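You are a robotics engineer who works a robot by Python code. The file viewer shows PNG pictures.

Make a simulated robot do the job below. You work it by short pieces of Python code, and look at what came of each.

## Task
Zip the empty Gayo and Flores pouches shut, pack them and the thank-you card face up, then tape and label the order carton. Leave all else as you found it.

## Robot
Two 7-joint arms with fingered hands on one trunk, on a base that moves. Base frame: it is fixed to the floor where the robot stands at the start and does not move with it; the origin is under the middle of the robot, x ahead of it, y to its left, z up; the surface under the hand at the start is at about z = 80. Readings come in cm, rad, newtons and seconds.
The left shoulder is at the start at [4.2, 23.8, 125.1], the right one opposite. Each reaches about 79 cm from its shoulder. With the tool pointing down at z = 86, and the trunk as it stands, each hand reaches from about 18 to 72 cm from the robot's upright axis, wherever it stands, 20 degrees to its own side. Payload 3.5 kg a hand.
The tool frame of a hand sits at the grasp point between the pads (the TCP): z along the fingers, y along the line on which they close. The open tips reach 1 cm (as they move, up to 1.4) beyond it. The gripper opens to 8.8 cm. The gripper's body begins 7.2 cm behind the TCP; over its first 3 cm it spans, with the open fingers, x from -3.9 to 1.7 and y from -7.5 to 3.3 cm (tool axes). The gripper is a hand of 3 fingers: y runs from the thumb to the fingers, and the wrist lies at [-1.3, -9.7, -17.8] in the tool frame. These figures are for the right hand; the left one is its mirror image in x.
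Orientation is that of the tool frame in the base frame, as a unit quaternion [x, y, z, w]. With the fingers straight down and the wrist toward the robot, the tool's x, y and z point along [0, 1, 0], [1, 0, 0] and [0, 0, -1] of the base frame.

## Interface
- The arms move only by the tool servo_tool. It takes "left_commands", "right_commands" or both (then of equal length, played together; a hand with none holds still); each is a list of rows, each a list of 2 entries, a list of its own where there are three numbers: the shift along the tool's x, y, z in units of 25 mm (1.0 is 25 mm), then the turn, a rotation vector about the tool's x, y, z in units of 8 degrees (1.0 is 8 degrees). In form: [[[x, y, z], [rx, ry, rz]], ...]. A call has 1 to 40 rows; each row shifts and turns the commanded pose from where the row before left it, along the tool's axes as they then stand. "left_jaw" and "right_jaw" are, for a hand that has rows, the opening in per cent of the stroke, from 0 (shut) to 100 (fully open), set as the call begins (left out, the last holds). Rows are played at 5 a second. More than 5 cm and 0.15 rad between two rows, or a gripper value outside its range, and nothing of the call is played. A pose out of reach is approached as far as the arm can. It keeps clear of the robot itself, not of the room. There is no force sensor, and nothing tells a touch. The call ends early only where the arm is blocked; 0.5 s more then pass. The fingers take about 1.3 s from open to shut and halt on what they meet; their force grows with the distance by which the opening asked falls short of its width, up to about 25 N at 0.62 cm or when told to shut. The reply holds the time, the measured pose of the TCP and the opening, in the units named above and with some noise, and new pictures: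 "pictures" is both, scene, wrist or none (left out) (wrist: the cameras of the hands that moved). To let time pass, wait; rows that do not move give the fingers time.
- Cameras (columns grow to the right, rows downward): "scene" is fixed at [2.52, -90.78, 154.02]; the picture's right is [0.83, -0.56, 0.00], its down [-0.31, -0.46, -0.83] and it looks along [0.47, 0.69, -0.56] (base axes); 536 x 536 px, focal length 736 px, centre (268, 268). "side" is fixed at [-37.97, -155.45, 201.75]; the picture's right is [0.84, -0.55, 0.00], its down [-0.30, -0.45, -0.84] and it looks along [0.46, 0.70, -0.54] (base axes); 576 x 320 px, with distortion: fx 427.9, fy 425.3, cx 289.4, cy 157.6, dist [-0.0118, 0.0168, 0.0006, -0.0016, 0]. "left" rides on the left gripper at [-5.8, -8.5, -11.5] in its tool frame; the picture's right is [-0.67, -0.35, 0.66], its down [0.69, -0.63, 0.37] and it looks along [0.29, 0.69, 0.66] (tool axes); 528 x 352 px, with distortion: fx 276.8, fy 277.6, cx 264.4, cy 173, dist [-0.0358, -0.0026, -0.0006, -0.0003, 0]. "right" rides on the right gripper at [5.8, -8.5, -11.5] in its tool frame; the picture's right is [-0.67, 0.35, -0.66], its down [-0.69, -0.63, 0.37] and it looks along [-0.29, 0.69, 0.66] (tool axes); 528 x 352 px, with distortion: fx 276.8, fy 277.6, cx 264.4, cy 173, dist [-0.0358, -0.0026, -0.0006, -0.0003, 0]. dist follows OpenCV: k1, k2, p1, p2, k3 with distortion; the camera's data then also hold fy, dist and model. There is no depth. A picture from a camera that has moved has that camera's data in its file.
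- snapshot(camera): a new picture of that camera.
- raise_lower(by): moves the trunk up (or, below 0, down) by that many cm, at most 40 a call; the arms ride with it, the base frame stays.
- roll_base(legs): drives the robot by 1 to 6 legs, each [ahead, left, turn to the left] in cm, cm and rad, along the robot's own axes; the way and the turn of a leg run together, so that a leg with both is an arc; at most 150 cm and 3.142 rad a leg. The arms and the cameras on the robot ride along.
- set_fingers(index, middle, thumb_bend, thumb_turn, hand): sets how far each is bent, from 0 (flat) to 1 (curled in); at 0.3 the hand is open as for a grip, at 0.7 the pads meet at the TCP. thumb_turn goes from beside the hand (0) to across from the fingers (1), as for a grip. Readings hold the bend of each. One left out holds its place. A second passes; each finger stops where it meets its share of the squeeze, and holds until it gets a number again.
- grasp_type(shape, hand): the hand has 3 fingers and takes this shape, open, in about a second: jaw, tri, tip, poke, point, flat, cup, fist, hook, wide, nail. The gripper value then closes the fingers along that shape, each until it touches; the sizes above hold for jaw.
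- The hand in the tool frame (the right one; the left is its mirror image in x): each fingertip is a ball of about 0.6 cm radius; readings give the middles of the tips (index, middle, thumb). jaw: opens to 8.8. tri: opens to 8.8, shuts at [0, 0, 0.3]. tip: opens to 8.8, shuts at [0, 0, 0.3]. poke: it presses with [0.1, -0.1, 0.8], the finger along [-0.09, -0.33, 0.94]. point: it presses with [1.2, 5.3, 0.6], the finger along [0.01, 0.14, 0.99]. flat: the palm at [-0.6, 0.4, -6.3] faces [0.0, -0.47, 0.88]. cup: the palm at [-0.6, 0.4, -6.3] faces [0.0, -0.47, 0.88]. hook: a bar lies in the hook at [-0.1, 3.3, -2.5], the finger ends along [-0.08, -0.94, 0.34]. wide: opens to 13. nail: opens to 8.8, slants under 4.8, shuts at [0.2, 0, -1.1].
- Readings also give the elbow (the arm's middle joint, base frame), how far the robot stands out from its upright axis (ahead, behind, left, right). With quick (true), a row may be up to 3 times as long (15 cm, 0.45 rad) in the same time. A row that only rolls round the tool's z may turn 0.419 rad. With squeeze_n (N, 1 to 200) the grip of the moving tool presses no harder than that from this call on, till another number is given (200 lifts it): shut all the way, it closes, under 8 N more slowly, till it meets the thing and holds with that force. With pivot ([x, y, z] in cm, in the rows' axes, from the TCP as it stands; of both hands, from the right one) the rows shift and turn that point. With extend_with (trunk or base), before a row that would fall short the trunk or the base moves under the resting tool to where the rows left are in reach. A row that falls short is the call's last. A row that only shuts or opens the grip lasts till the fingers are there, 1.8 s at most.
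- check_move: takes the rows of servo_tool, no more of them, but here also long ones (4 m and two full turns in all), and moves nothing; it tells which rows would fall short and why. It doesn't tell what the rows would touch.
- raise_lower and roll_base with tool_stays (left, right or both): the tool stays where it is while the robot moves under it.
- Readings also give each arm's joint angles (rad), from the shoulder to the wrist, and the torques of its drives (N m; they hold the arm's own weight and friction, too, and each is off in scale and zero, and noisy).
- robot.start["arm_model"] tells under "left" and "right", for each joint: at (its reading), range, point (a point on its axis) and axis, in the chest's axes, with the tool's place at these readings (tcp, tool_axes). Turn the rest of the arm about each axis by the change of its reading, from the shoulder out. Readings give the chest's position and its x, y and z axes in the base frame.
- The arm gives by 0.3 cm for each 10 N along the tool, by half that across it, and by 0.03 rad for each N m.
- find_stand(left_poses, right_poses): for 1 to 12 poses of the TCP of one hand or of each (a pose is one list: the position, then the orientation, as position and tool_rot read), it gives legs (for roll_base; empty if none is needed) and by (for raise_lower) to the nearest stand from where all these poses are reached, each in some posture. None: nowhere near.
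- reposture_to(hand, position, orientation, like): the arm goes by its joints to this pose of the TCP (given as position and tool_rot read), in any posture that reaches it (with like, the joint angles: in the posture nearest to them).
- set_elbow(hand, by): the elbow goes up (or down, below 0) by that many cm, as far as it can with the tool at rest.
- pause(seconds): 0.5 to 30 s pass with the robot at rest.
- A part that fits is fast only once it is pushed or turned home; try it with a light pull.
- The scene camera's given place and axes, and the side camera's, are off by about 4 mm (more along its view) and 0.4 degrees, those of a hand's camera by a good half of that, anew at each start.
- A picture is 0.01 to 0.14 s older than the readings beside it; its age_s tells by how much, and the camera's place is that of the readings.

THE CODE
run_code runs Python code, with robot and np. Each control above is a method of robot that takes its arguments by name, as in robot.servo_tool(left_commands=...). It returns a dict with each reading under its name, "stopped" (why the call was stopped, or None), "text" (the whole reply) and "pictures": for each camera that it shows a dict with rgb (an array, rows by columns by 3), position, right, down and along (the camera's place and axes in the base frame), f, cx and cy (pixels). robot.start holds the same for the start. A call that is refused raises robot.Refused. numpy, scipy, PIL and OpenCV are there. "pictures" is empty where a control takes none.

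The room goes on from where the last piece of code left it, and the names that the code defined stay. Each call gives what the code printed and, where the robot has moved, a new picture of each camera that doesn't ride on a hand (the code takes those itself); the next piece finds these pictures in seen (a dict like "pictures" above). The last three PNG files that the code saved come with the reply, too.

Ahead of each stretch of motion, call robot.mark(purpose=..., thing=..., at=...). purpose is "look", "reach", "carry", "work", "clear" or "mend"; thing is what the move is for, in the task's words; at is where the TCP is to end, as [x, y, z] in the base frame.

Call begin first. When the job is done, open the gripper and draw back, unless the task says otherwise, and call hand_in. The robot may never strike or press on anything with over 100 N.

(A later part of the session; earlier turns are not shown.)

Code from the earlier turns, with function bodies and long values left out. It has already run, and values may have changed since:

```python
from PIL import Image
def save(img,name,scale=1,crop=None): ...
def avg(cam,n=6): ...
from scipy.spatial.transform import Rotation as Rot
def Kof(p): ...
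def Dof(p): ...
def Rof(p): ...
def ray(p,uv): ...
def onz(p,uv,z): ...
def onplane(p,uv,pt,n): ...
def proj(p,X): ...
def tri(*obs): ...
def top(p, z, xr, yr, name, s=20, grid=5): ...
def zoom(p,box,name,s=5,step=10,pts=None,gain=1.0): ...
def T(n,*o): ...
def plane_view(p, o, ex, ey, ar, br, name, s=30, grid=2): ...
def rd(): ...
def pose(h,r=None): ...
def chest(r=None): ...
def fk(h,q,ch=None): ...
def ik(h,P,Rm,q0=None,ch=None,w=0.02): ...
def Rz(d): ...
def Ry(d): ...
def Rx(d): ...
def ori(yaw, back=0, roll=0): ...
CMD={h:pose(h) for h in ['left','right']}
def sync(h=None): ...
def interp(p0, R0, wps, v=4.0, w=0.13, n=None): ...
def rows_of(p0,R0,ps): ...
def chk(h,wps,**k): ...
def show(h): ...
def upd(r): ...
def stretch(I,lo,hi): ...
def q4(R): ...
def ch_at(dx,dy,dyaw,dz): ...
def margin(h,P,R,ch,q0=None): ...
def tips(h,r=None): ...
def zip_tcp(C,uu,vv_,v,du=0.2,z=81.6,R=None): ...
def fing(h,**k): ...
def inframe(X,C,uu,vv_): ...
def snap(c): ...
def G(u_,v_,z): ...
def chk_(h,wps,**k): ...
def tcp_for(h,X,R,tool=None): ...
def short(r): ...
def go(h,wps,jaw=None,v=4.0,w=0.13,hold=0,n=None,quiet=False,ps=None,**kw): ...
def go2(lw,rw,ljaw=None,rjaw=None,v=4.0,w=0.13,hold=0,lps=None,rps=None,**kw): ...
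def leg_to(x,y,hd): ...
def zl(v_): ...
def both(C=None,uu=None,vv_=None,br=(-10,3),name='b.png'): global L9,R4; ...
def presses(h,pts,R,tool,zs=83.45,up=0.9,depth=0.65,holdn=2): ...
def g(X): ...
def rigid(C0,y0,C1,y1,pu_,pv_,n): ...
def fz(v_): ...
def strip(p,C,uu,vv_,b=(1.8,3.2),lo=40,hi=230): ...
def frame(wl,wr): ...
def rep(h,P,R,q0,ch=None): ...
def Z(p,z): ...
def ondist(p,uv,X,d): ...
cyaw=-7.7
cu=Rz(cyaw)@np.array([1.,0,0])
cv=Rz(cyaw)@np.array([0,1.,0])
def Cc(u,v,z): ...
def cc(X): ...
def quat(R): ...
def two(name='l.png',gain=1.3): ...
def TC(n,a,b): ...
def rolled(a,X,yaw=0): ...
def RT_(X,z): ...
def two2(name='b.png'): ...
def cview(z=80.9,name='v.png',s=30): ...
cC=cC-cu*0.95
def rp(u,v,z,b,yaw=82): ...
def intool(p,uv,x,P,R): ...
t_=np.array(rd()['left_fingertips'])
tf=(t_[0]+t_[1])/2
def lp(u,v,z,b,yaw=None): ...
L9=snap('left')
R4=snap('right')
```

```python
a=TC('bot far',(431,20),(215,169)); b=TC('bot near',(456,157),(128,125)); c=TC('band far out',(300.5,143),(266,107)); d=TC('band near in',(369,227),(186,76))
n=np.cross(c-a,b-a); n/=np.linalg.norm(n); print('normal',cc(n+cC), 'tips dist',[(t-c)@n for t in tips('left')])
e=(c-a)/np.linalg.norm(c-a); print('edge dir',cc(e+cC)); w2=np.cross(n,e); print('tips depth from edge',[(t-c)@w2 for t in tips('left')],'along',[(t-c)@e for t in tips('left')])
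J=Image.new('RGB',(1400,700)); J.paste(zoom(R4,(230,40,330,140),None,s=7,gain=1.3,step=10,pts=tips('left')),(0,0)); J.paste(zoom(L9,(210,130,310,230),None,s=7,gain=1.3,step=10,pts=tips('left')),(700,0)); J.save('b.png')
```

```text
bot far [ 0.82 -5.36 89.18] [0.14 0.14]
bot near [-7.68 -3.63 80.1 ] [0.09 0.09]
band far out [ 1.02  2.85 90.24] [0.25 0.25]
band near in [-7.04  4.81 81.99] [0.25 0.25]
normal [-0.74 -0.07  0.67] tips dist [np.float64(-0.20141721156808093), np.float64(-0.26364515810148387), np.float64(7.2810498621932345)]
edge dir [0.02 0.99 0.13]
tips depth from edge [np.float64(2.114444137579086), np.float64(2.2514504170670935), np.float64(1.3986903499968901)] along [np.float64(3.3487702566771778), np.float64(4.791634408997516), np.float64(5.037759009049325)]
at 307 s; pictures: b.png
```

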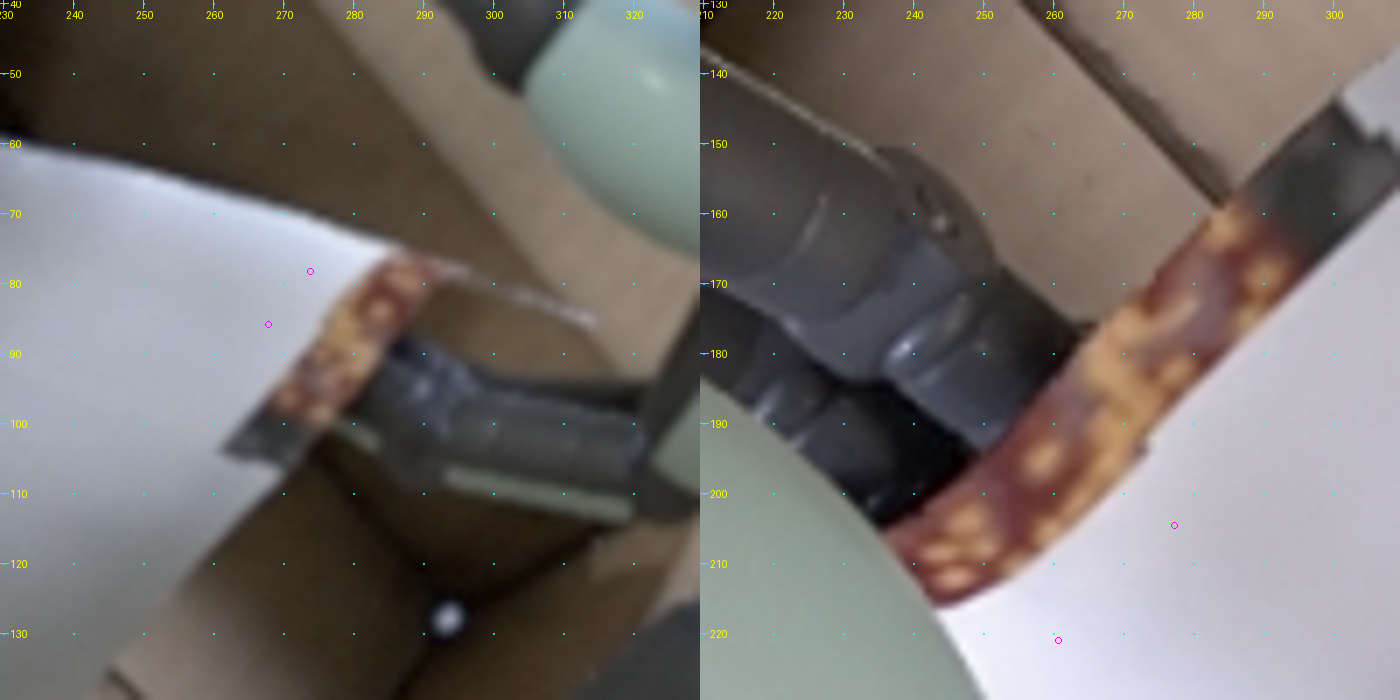

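```python
robot.mark(purpose='mend',thing='Flores pouch (grip its edge lightly)',at=CMD['left'][0].tolist())
r=go('left',[CMD['left']],jaw=10)
r=go('left',[CMD['left']],jaw=1.0,squeeze_n=3,hold=2)
L9=snap('left'); R4=snap('right'); two()
```

```text
left t 309.2 pos [ 49.45 -14.15  90.01] err [-0.03 -0.01 -0.04] rot err deg [ 0.01  0.11 -0.2 ] w 0.77 bend [0.66, 0.66, 0.67, 1.0] tips [[-0.5, 0.97, 0.31], [0.84, 0.97, 0.22], [-0.02, -1.08, 0.29]] 
  q [1.251, 0.178, -1.028, 1.354, 1.92, -2.171, 1.983] tq [12.41, 2.19, 4.66, 2.73, 0.02, 0.1, 0.03] elbow [45.32, 13.85, 107.35] stopped None
left t 310.5 pos [ 49.44 -14.16  90.01] err [-0.04 -0.02 -0.04] rot err deg [ 0.01  0.11 -0.2 ] w 0.0 bend [0.68, 0.7, 0.7, 1.0] tips [[-0.6, 0.38, 0.42], [0.82, 0.32, 0.33], [0.19, -0.55, 0.35]] 
  q [1.251, 0.178, -1.028, 1.354, 1.92, -2.169, 1.983] tq [13.17, 2.08, 4.51, 2.57, -0.08, 0.1, 0.02] elbow [45.32, 13.85, 107.35] stopped None
at 311 s; pictures: scene, side, l.png
```

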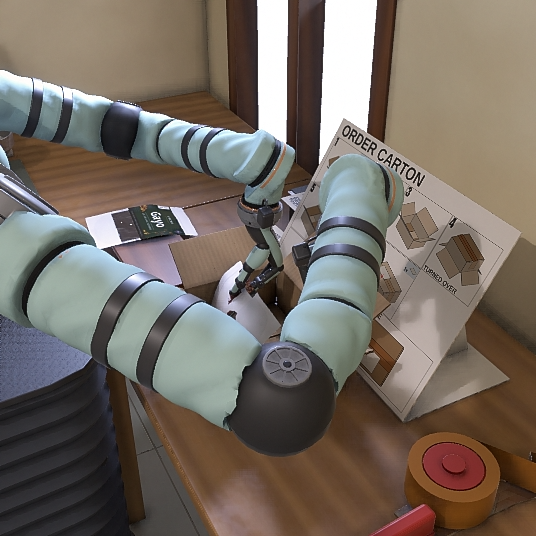

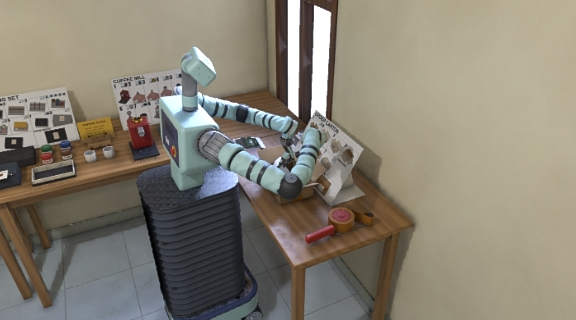

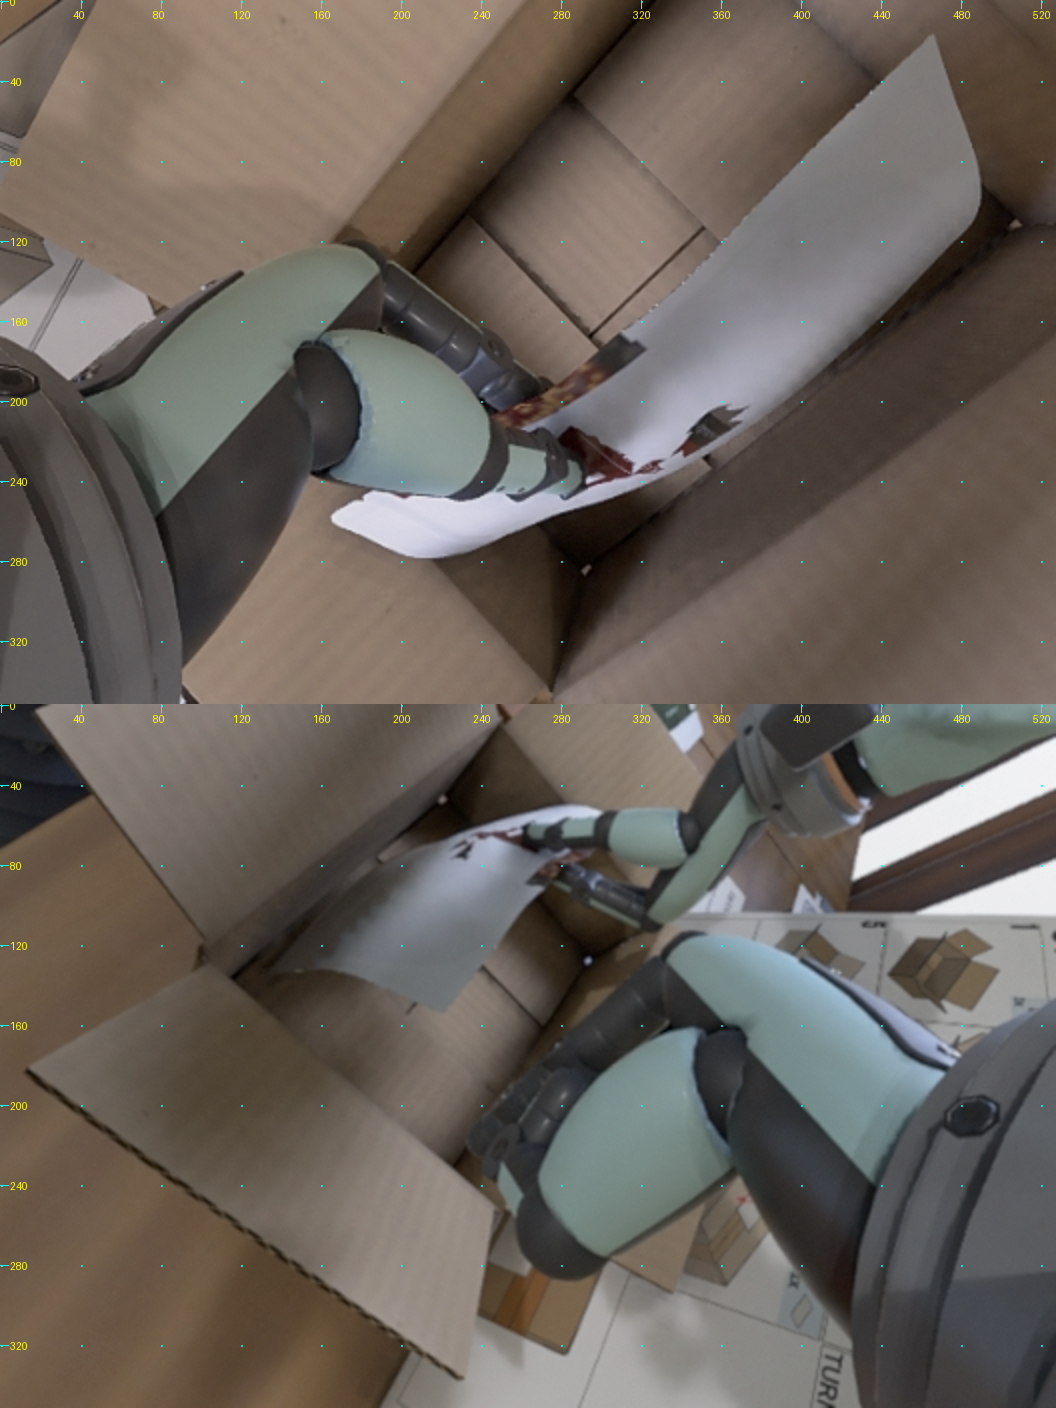

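```python
fing('left',index=0.685,middle=0.685,thumb_bend=0.685)
L9=snap('left'); R4=snap('right'); two()
```

```text
left t 314.5 bend [0.7, 0.7, 0.7, 1.0] w 0.0 tips [[-0.54, 0.16, 0.24], [0.97, 0.45, 0.39], [0.23, -0.91, 0.44]] None
at 315 s; pictures: scene, side, l.png
```

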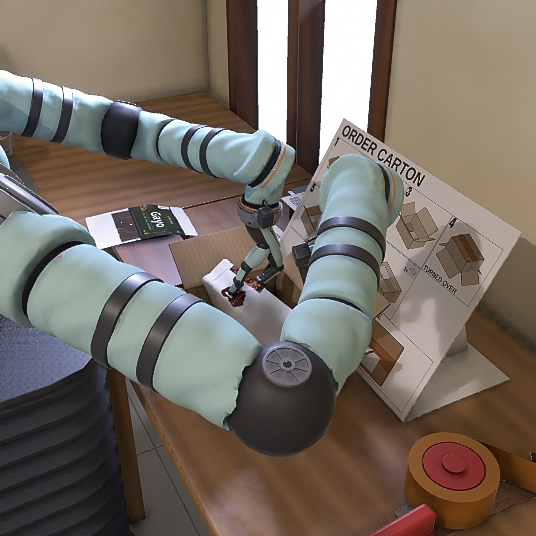

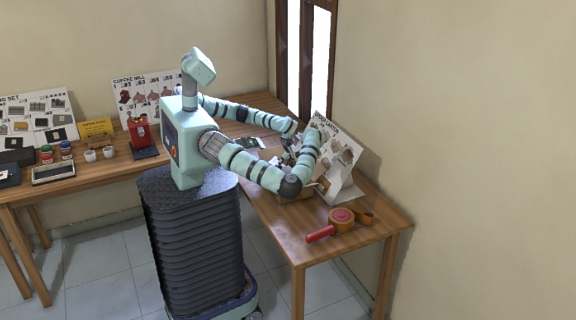

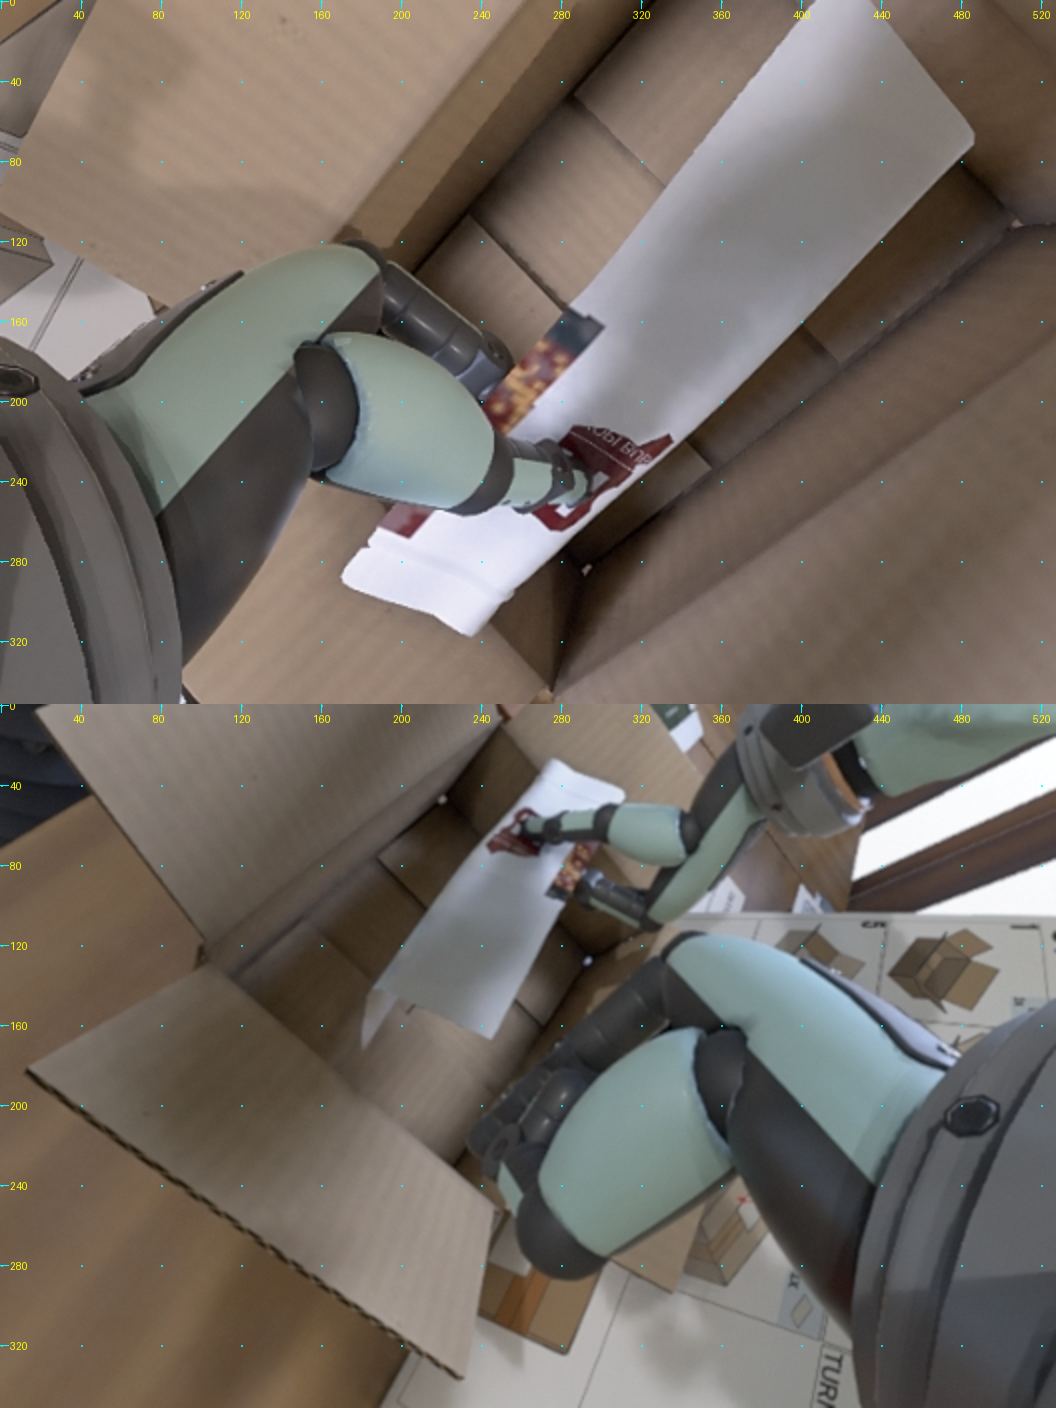

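```python
L9=snap('left'); R4=snap('right'); two()
a=TC('zip held corner',(171,288),(310,46)); b=TC('zip fold',(233,316),(275,28)); c=TC('bottom fold',(485,68),(185,141)); d=TC('band out',(284,156),(277,97))
print(cc(ondist(R4,(181,172),c,6.8)), cc(tips('left')))
```

```text
zip held corner [ 0.67 14.87 90.42] [0.13 0.13]
zip fold [-3.66 14.73 88.33] [0.17 0.17]
bottom fold [-2.47 -5.31 89.16] [0.21 0.21]
band out [ 1.11  3.78 91.29] [0.29 0.29]
[-0.67 -4.82 82.62] [[-0.89  6.43 89.72]
 [-0.77  7.94 89.42]
 [-1.82  7.21 90.29]]
at 316 s; pictures: l.png
```

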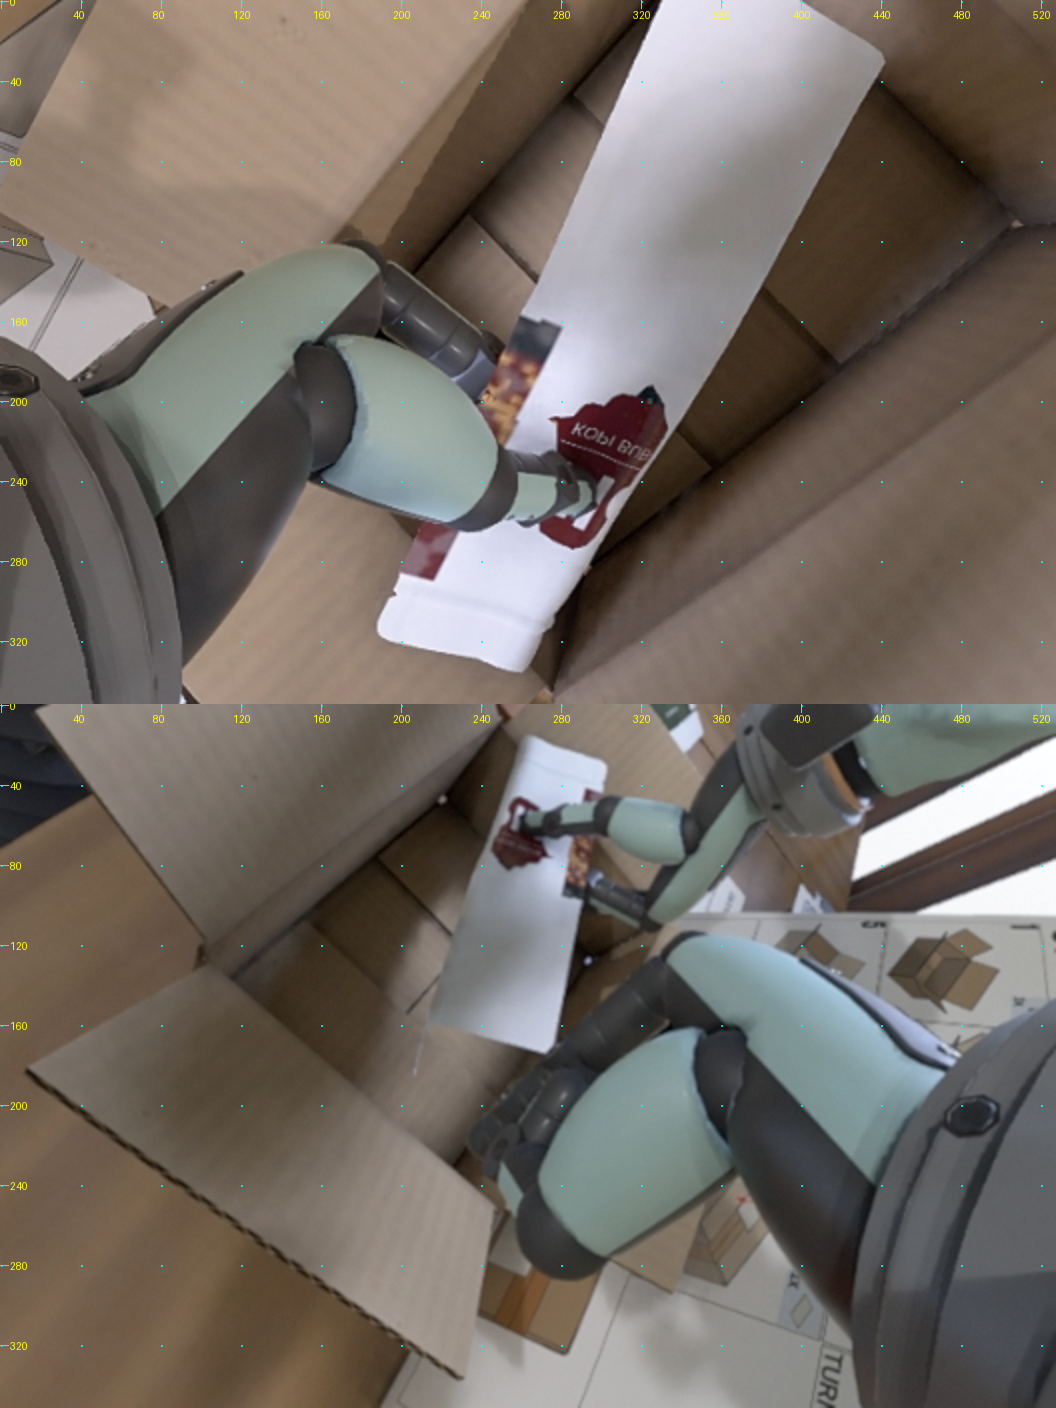

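```python
cC=cC+cv*2.9+cu*0.1
def Rt(b,phi,yaw=0): return ori(cyaw+yaw,b)@Rot.from_rotvec([0,np.radians(phi),0]).as_matrix()
lw=[(Cc(-1.0,2.0,90.3),Rt(20,12),2.0),(Cc(-1.0,1.9,88.0),Rt(0,20),2.0),(Cc(-1.2,1.9,85.0),Rt(-3,18),1.2)]
robot.mark(purpose='mend',thing='Flores pouch (lay it face up)',at=lw[-1][0].tolist())
r=go('left',lw,w=0.145)
L9=snap('left'); R4=snap('right'); two()
```

```text
left t 318.6 pos [ 48.67 -16.3   85.03] err [-0.24 -0.03  0.03] rot err deg [ 0.1   0.38 -0.19] w 0.16 bend [0.7, 0.67, 0.7, 1.0] tips [[-0.54, 0.16, 0.24], [0.92, 0.74, 0.44], [0.2, -1.29, 0.37]] 
  q [1.342, 0.017, -1.517, 1.548, 1.37, -2.29, 2.464] tq [10.35, 1.3, 4.71, 1.98, -0.47, -0.18, 0.07] elbow [44.16, 8.69, 107.52] stopped None
at 319 s; pictures: scene, side, l.png
```

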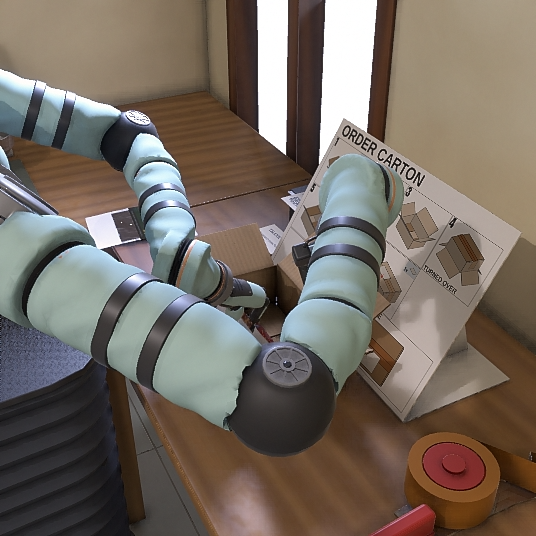

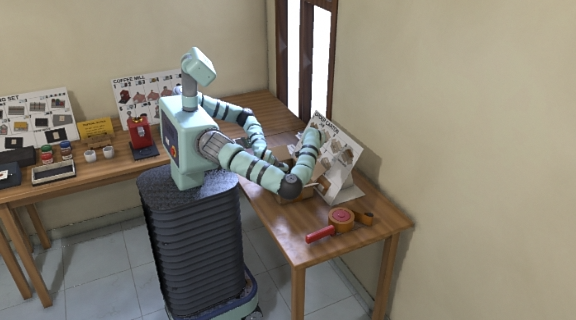

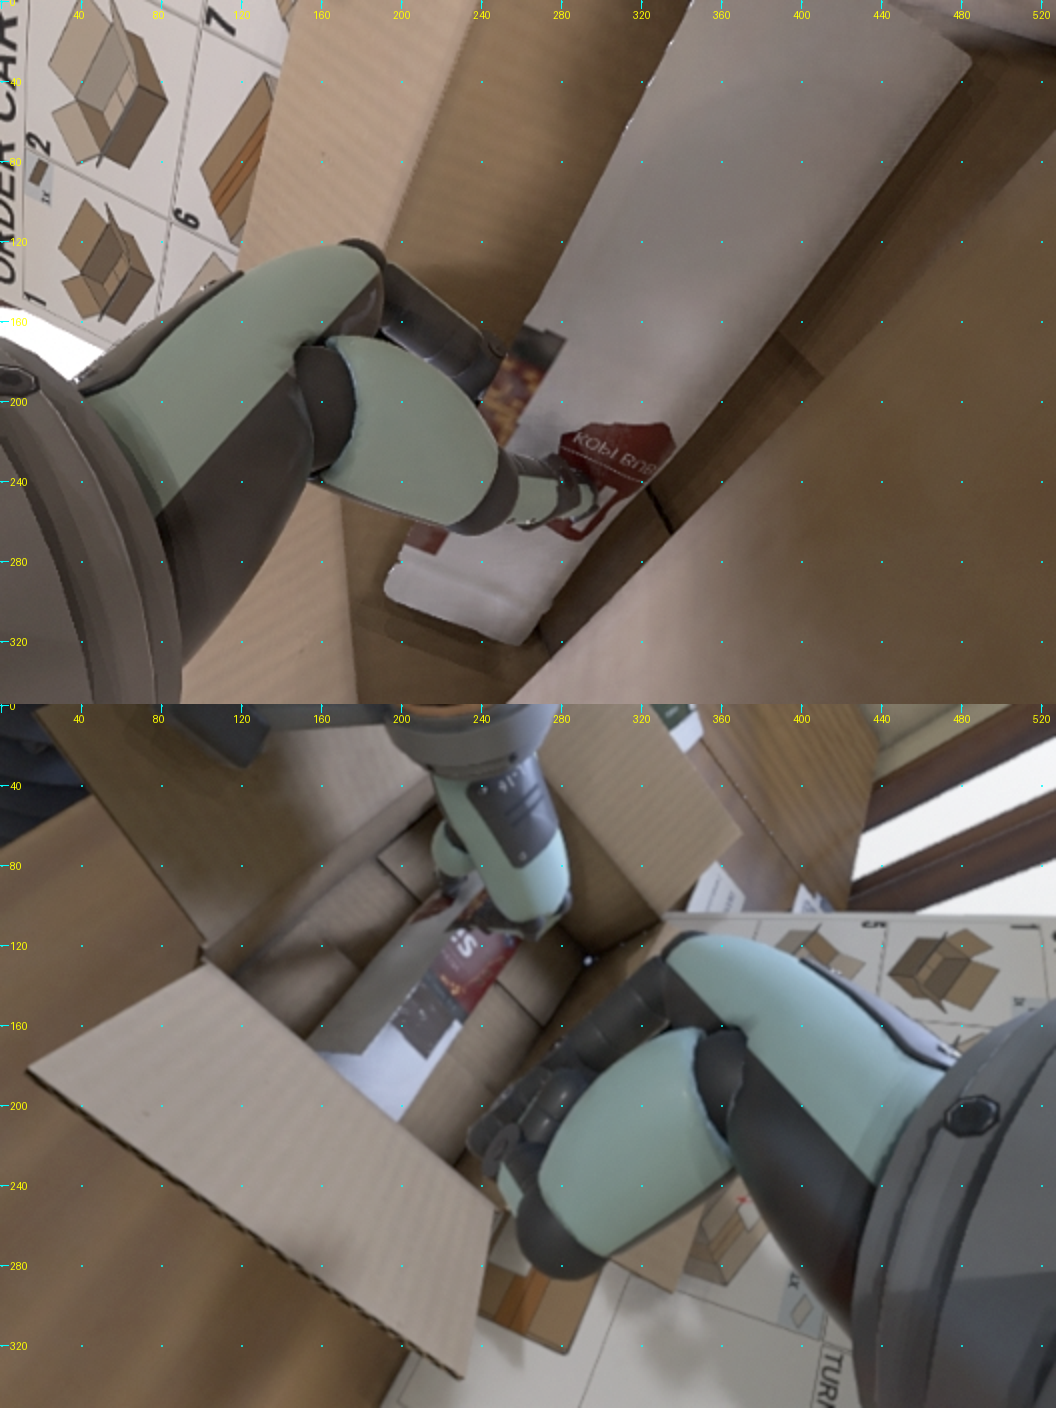

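```python
robot.mark(purpose='clear',thing='Flores pouch',at=Cc(0.8,2.2,85).tolist())
r=go('left',[(Cc(0.8,2.2,84.8),Rt(0,12),1.0)])
r=go('left',[CMD['left']],jaw=55,squeeze_n=200,hold=2)
L9=snap('left'); R4=snap('right'); two(); print(cc(tips('left')))
```

```text
left t 320.0 pos [ 50.84 -16.23  84.84] err [-0.09  0.01  0.04] rot err deg [0.29 0.04 0.12] w 0.16 bend [0.7, 0.67, 0.7, 1.0] tips [[-0.54, 0.16, 0.24], [0.92, 0.74, 0.44], [0.2, -1.29, 0.37]] 
  q [1.323, 0.093, -1.464, 1.552, 1.265, -2.098, 2.32] tq [11.71, 0.62, 5.12, 1.45, -0.4, -0.16, 0.04] elbow [44.74, 10.59, 107.5] stopped None
left t 321.6 pos [ 50.82 -16.24  84.85] err [-0.11 -0.    0.05] rot err deg [0.29 0.04 0.12] w 4.7 bend [0.48, 0.48, 0.47, 1.0] tips [[-0.48, 3.06, 0.31], [0.87, 3.05, 0.35], [-0.01, -3.09, 0.34]] 
  q [1.323, 0.093, -1.464, 1.552, 1.265, -2.098, 2.32] tq [11.09, 1.1, 4.92, 1.8, -0.36, -0.21, 0.07] elbow [44.74, 10.59, 107.5] stopped None
[[ 3.75  1.79 84.44]
 [ 3.74  3.12 84.69]
 [-2.4   2.24 84.52]]
at 322 s; pictures: scene, side, l.png
```

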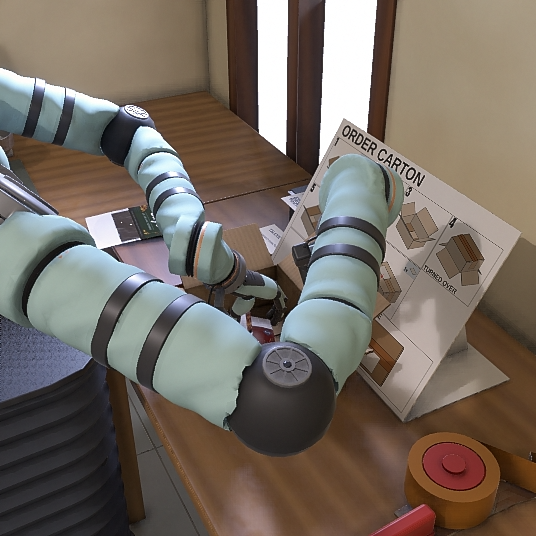

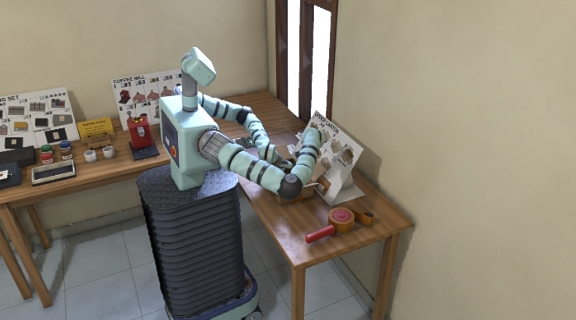

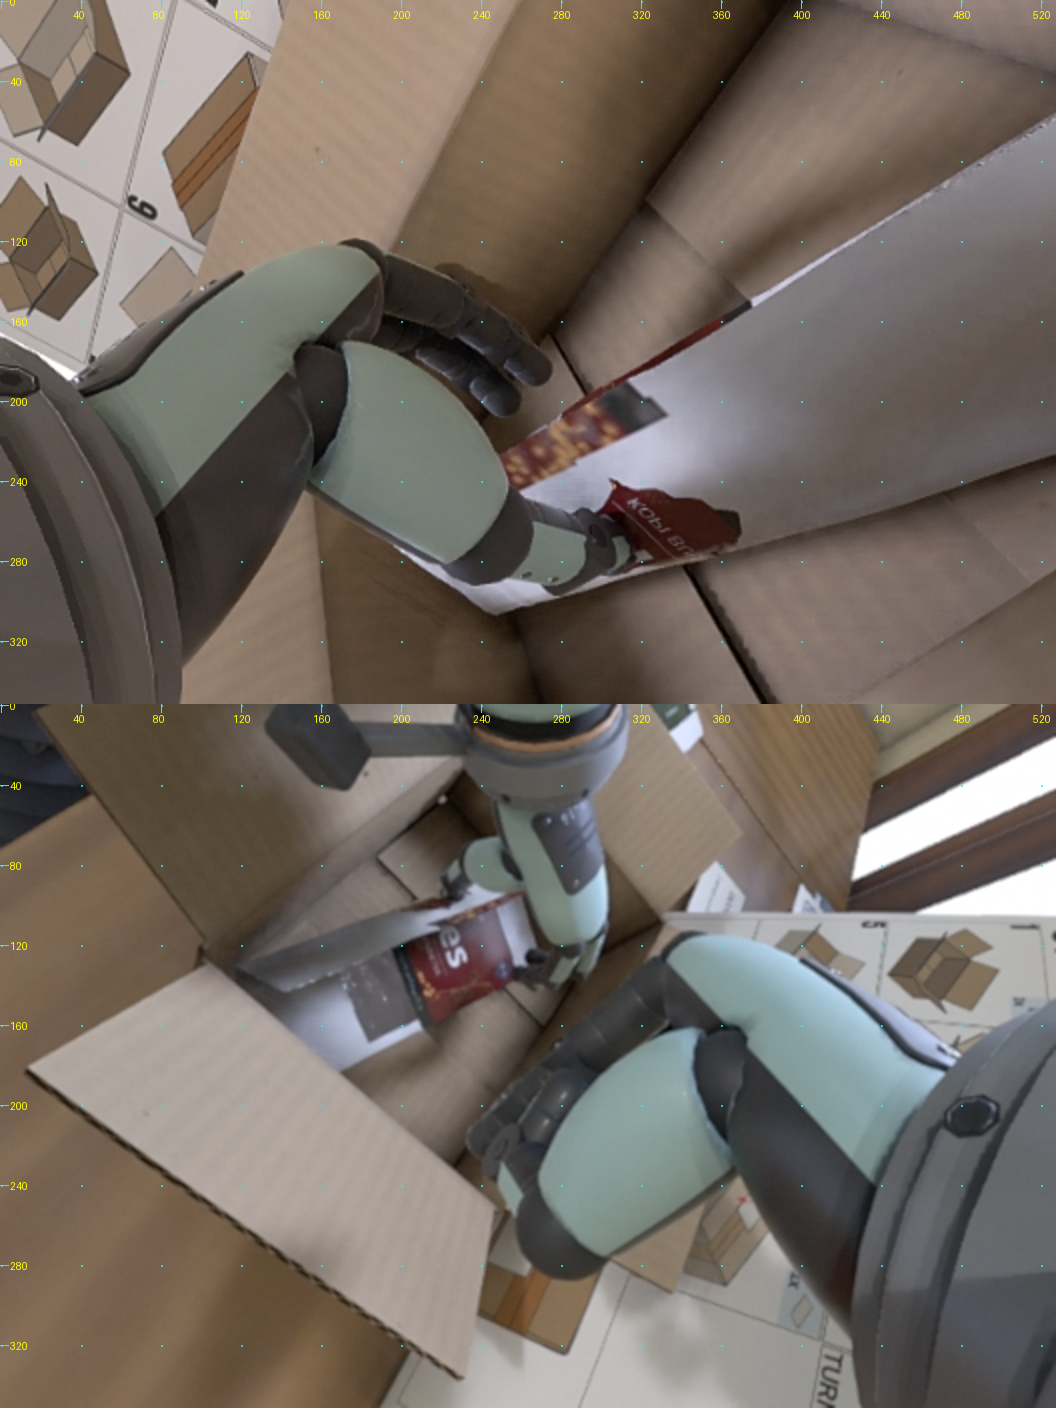

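```python
L9=snap('left'); R4=snap('right'); two()
zoom(R4,(100,60,320,200),'b.png',s=6,gain=1.3,step=10,pts=tips('left'))
for n,uv in [('band far',(213,160)),('band by fold',(197,123)),('label top far',(256,141)),('win corner',(183,168)),('edge',(166,183)),('fold end',(117,133))]: print(n,cc(onz(R4,uv,80.9)).round(1),cc(onz(R4,uv,82)).round(1))
```

```text
band far [ 1.4 -3.2 80.9] [ 1.2 -3.8 82. ]
band by fold [-2.8 -1.  80.9] [-2.9 -1.7 82. ]
label top far [ 4.4  3.3 80.9] [ 4.1  2.5 82. ]
win corner [-0.7 -6.5 80.9] [-0.8 -7.  82. ]
edge [-1.1 -9.  80.9] [-1.1 -9.4 82. ]
fold end [-7.9 -8.3 80.9] [-7.7 -8.7 82. ]
at 322 s; pictures: l.png, b.png
```

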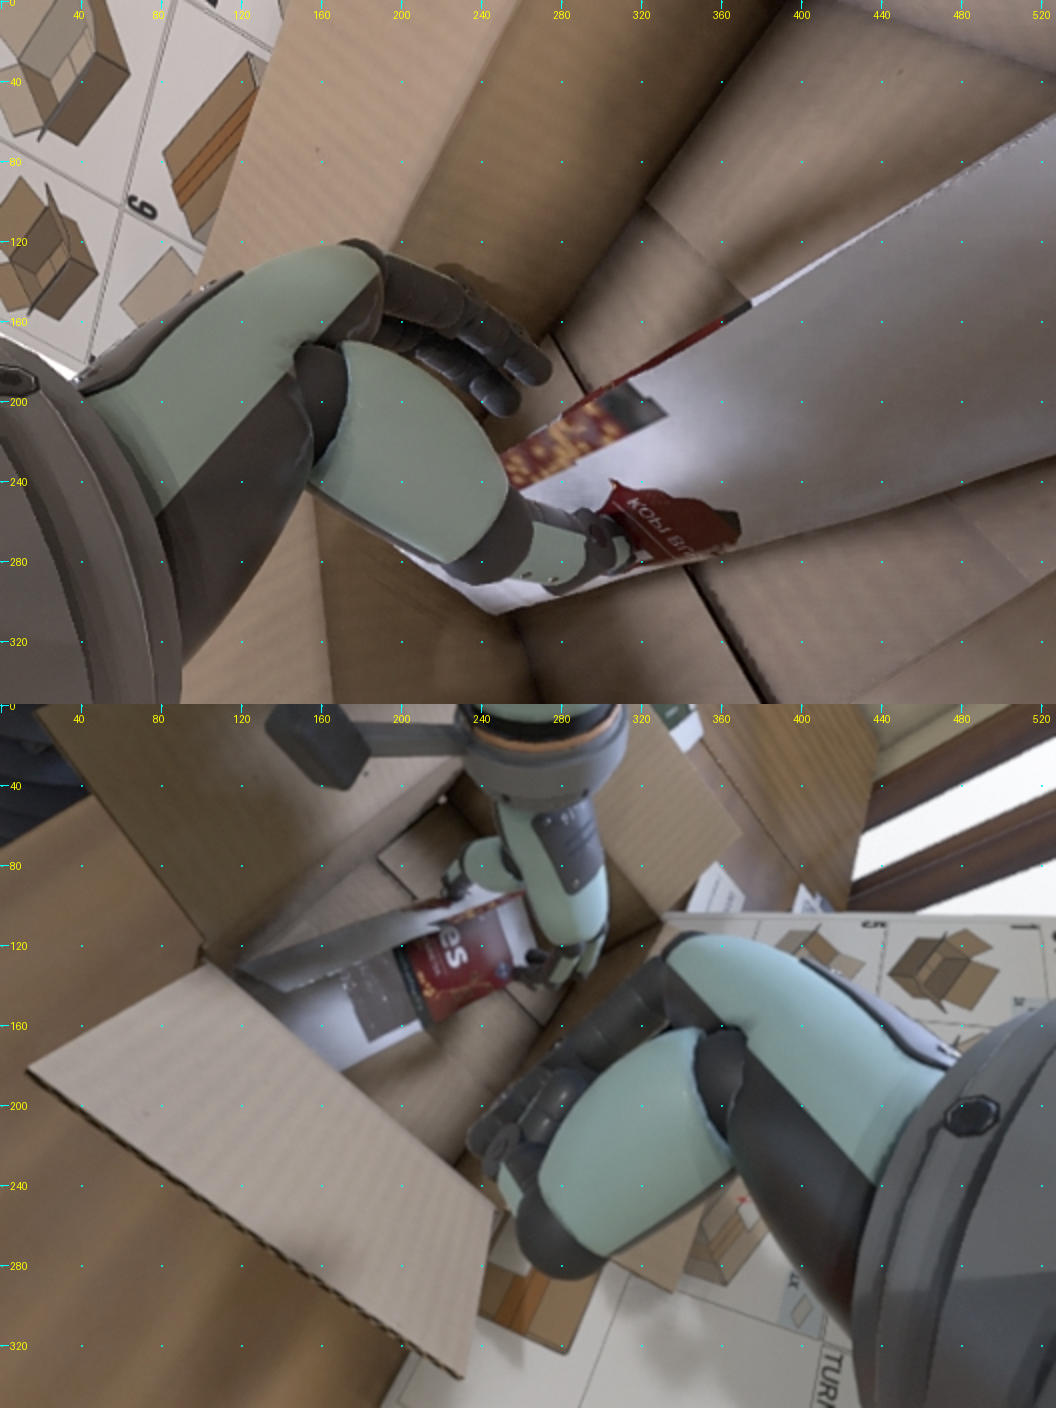

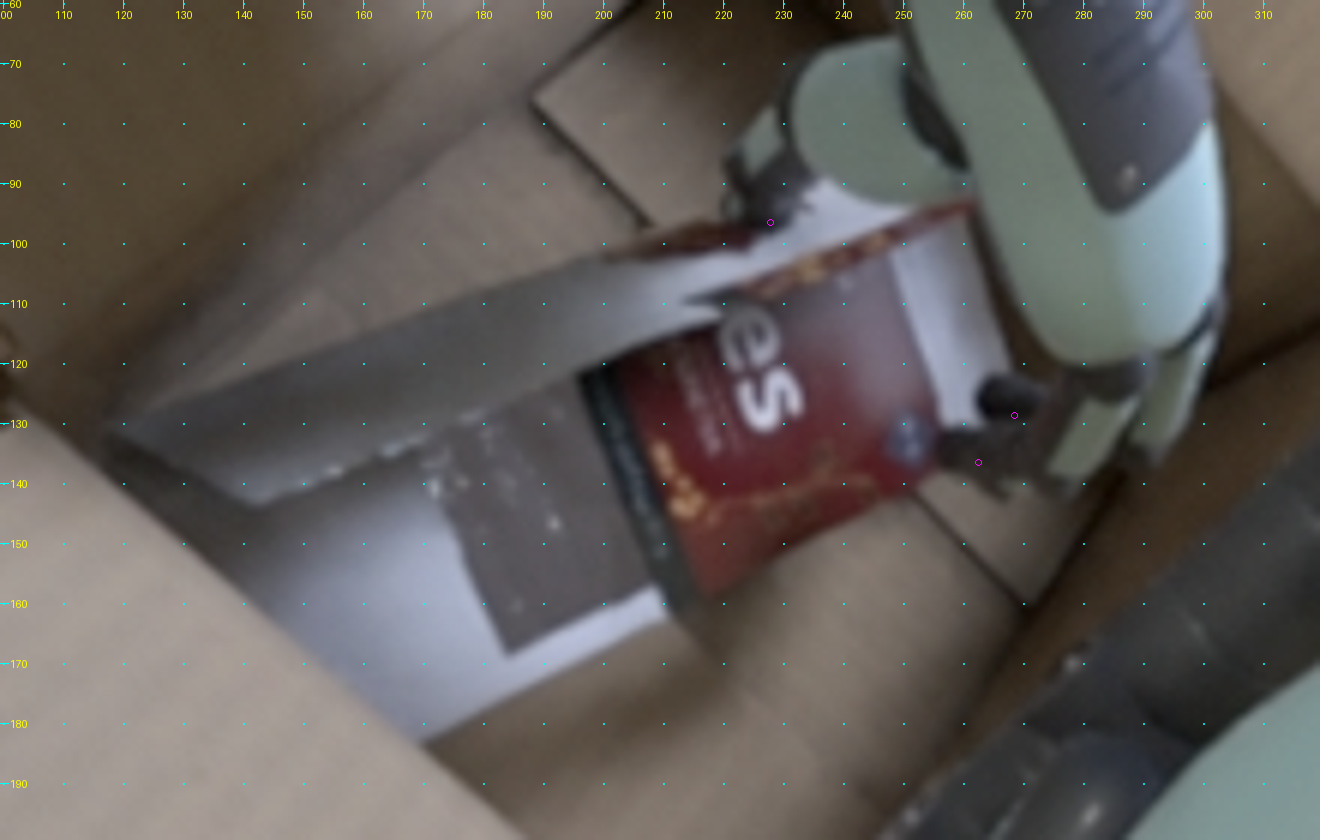

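```python
tt=np.array(rd()['left_fingertips'][2])
Rn=Rt(0,0,18); Pn=Cc(-1.3,4.0,84.6)-Rn@tt
print(chk_('left',[(Pn,Rn)]))
robot.mark(purpose='mend',thing='Flores pouch (square it up in the carton)',at=Pn.tolist())
r=go('left',[(Pn,Rn,0.7)],w=0.08)
L9=snap('left'); R4=snap('right'); two(); print(cc(tips('left')))
```

```text
every row is in reach
left t 323.4 pos [ 52.03 -13.66  84.88] err [-0.1  -0.05 -0.06] rot err deg [ 0.23  0.1  -0.16] w 4.7 bend [0.48, 0.48, 0.47, 1.0] tips [[-0.48, 3.06, 0.31], [0.87, 3.05, 0.35], [-0.01, -3.09, 0.34]] 
  q [1.243, 0.197, -1.405, 1.653, 1.267, -2.159, 2.662] tq [10.82, 1.4, 5.0, 2.54, -0.4, -0.3, 0.07] elbow [44.92, 14.6, 105.99] stopped None
[[ 4.6   5.38 84.56]
 [ 4.18  6.67 84.53]
 [-1.4   3.95 84.54]]
at 324 s; pictures: scene, side, l.png
```

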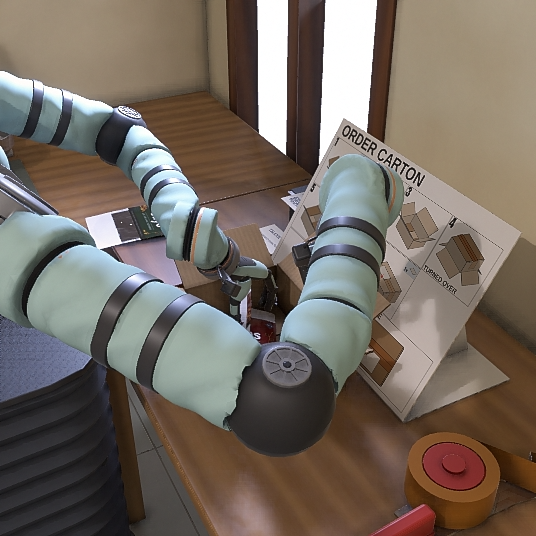

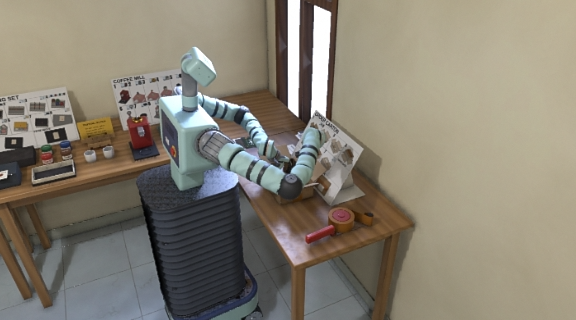

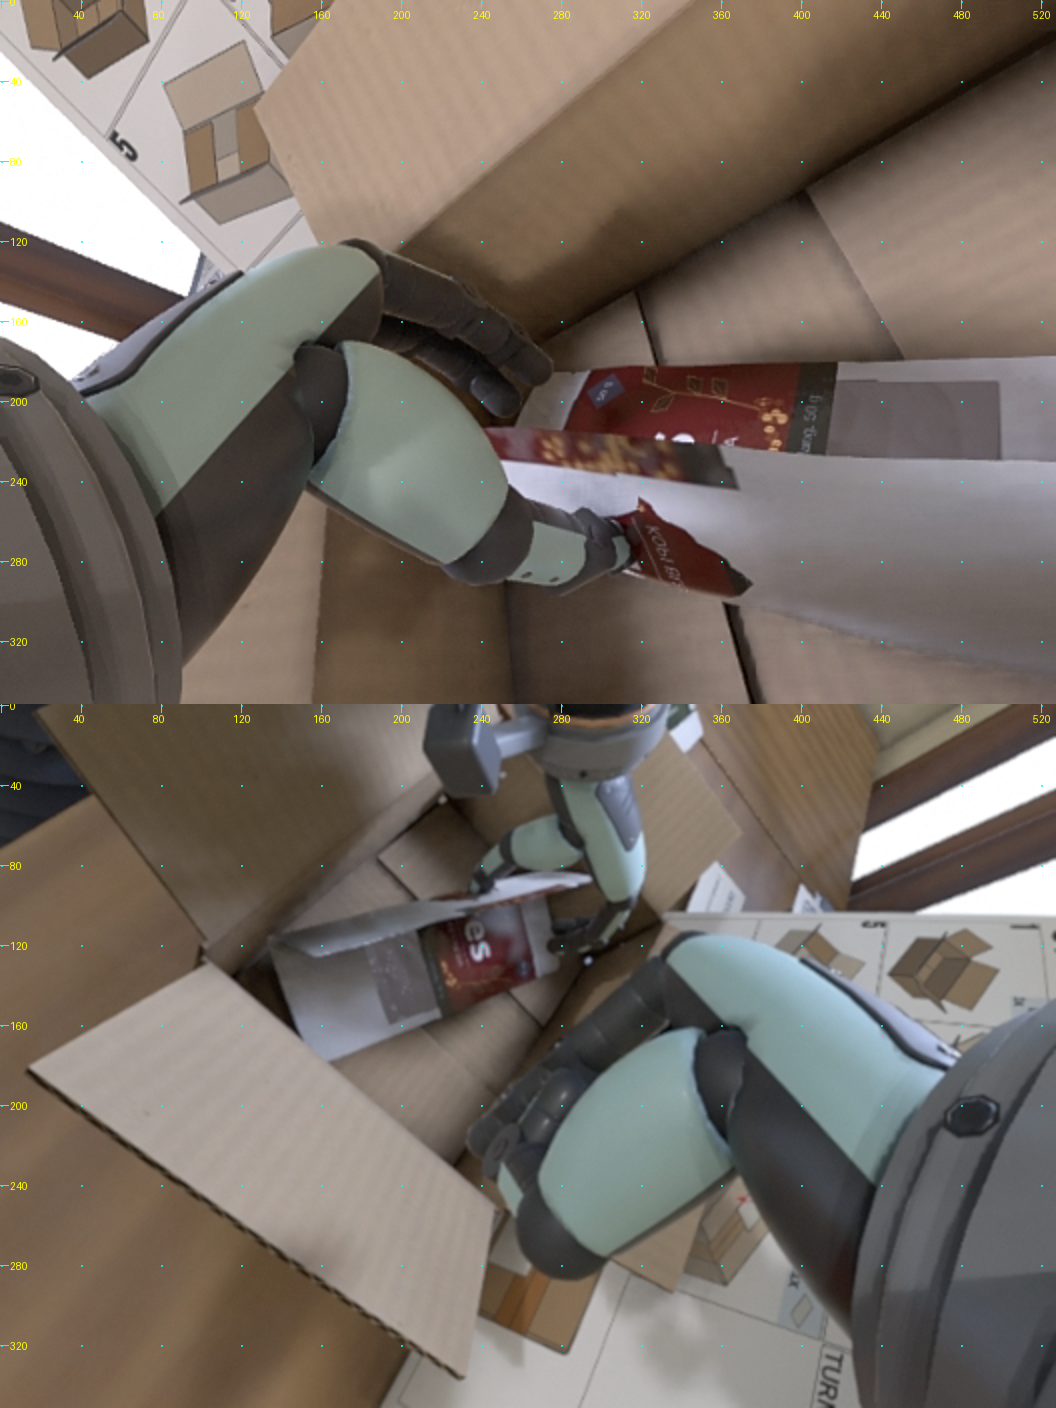

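```python
e1=cc(onz(R4,(218,153),80.95)); e2=cc(onz(R4,(166,177),80.95)); print(e1,e2)
TC('band far',(417,181),(217,153.5))
ue=e1[0]+(e2[0]-e1[0])*(-4.0-e1[1])/(e2[1]-e1[1]); up_=ue-1.7; print('pin u',up_)
rw=[rp(up_+0.7,-5.0,88,0)+(3.0,),rp(up_+0.2,-4.1,83,0)+(2.0,),rp(up_,-4.0,81.0,0)+(0.7,)]
print(chk_('right',rw))
robot.mark(purpose='mend',thing='Flores pouch (pin it on the carton floor)',at=rw[-1][0].tolist())
r=go('right',rw); print(cc(tips('right')[0]))
L9=snap('left'); R4=snap('right'); two()
```

```text
[ 1.31 -2.11 80.95] [-1.46 -8.58 80.95]
band far [ 1.57 -2.26 81.53] [0.48 0.48]
pin u -1.2009262763136146
every row is in reach
right t 328.8 pos [ 48.45 -22.03  81.57] err [0.13 0.13 0.4 ] rot err deg [-0.01 -0.11 -0.15] w 0.01 bend [0.71, 0.93, 1.0, 1.0] tips [[0.23, -0.09, 0.21], [-0.73, -0.27, -3.89], [0.49, -0.3, -3.48]] 
  q [0.475, 0.829, -0.618, 1.885, 1.717, -1.37, -0.403] tq [4.3, 3.85, 2.84, 1.82, -0.81, -0.63, 0.01] elbow [25.24, -49.12, 99.29] stopped None
[-1.12 -3.96 81.36]
at 329 s; pictures: scene, side, l.png
```

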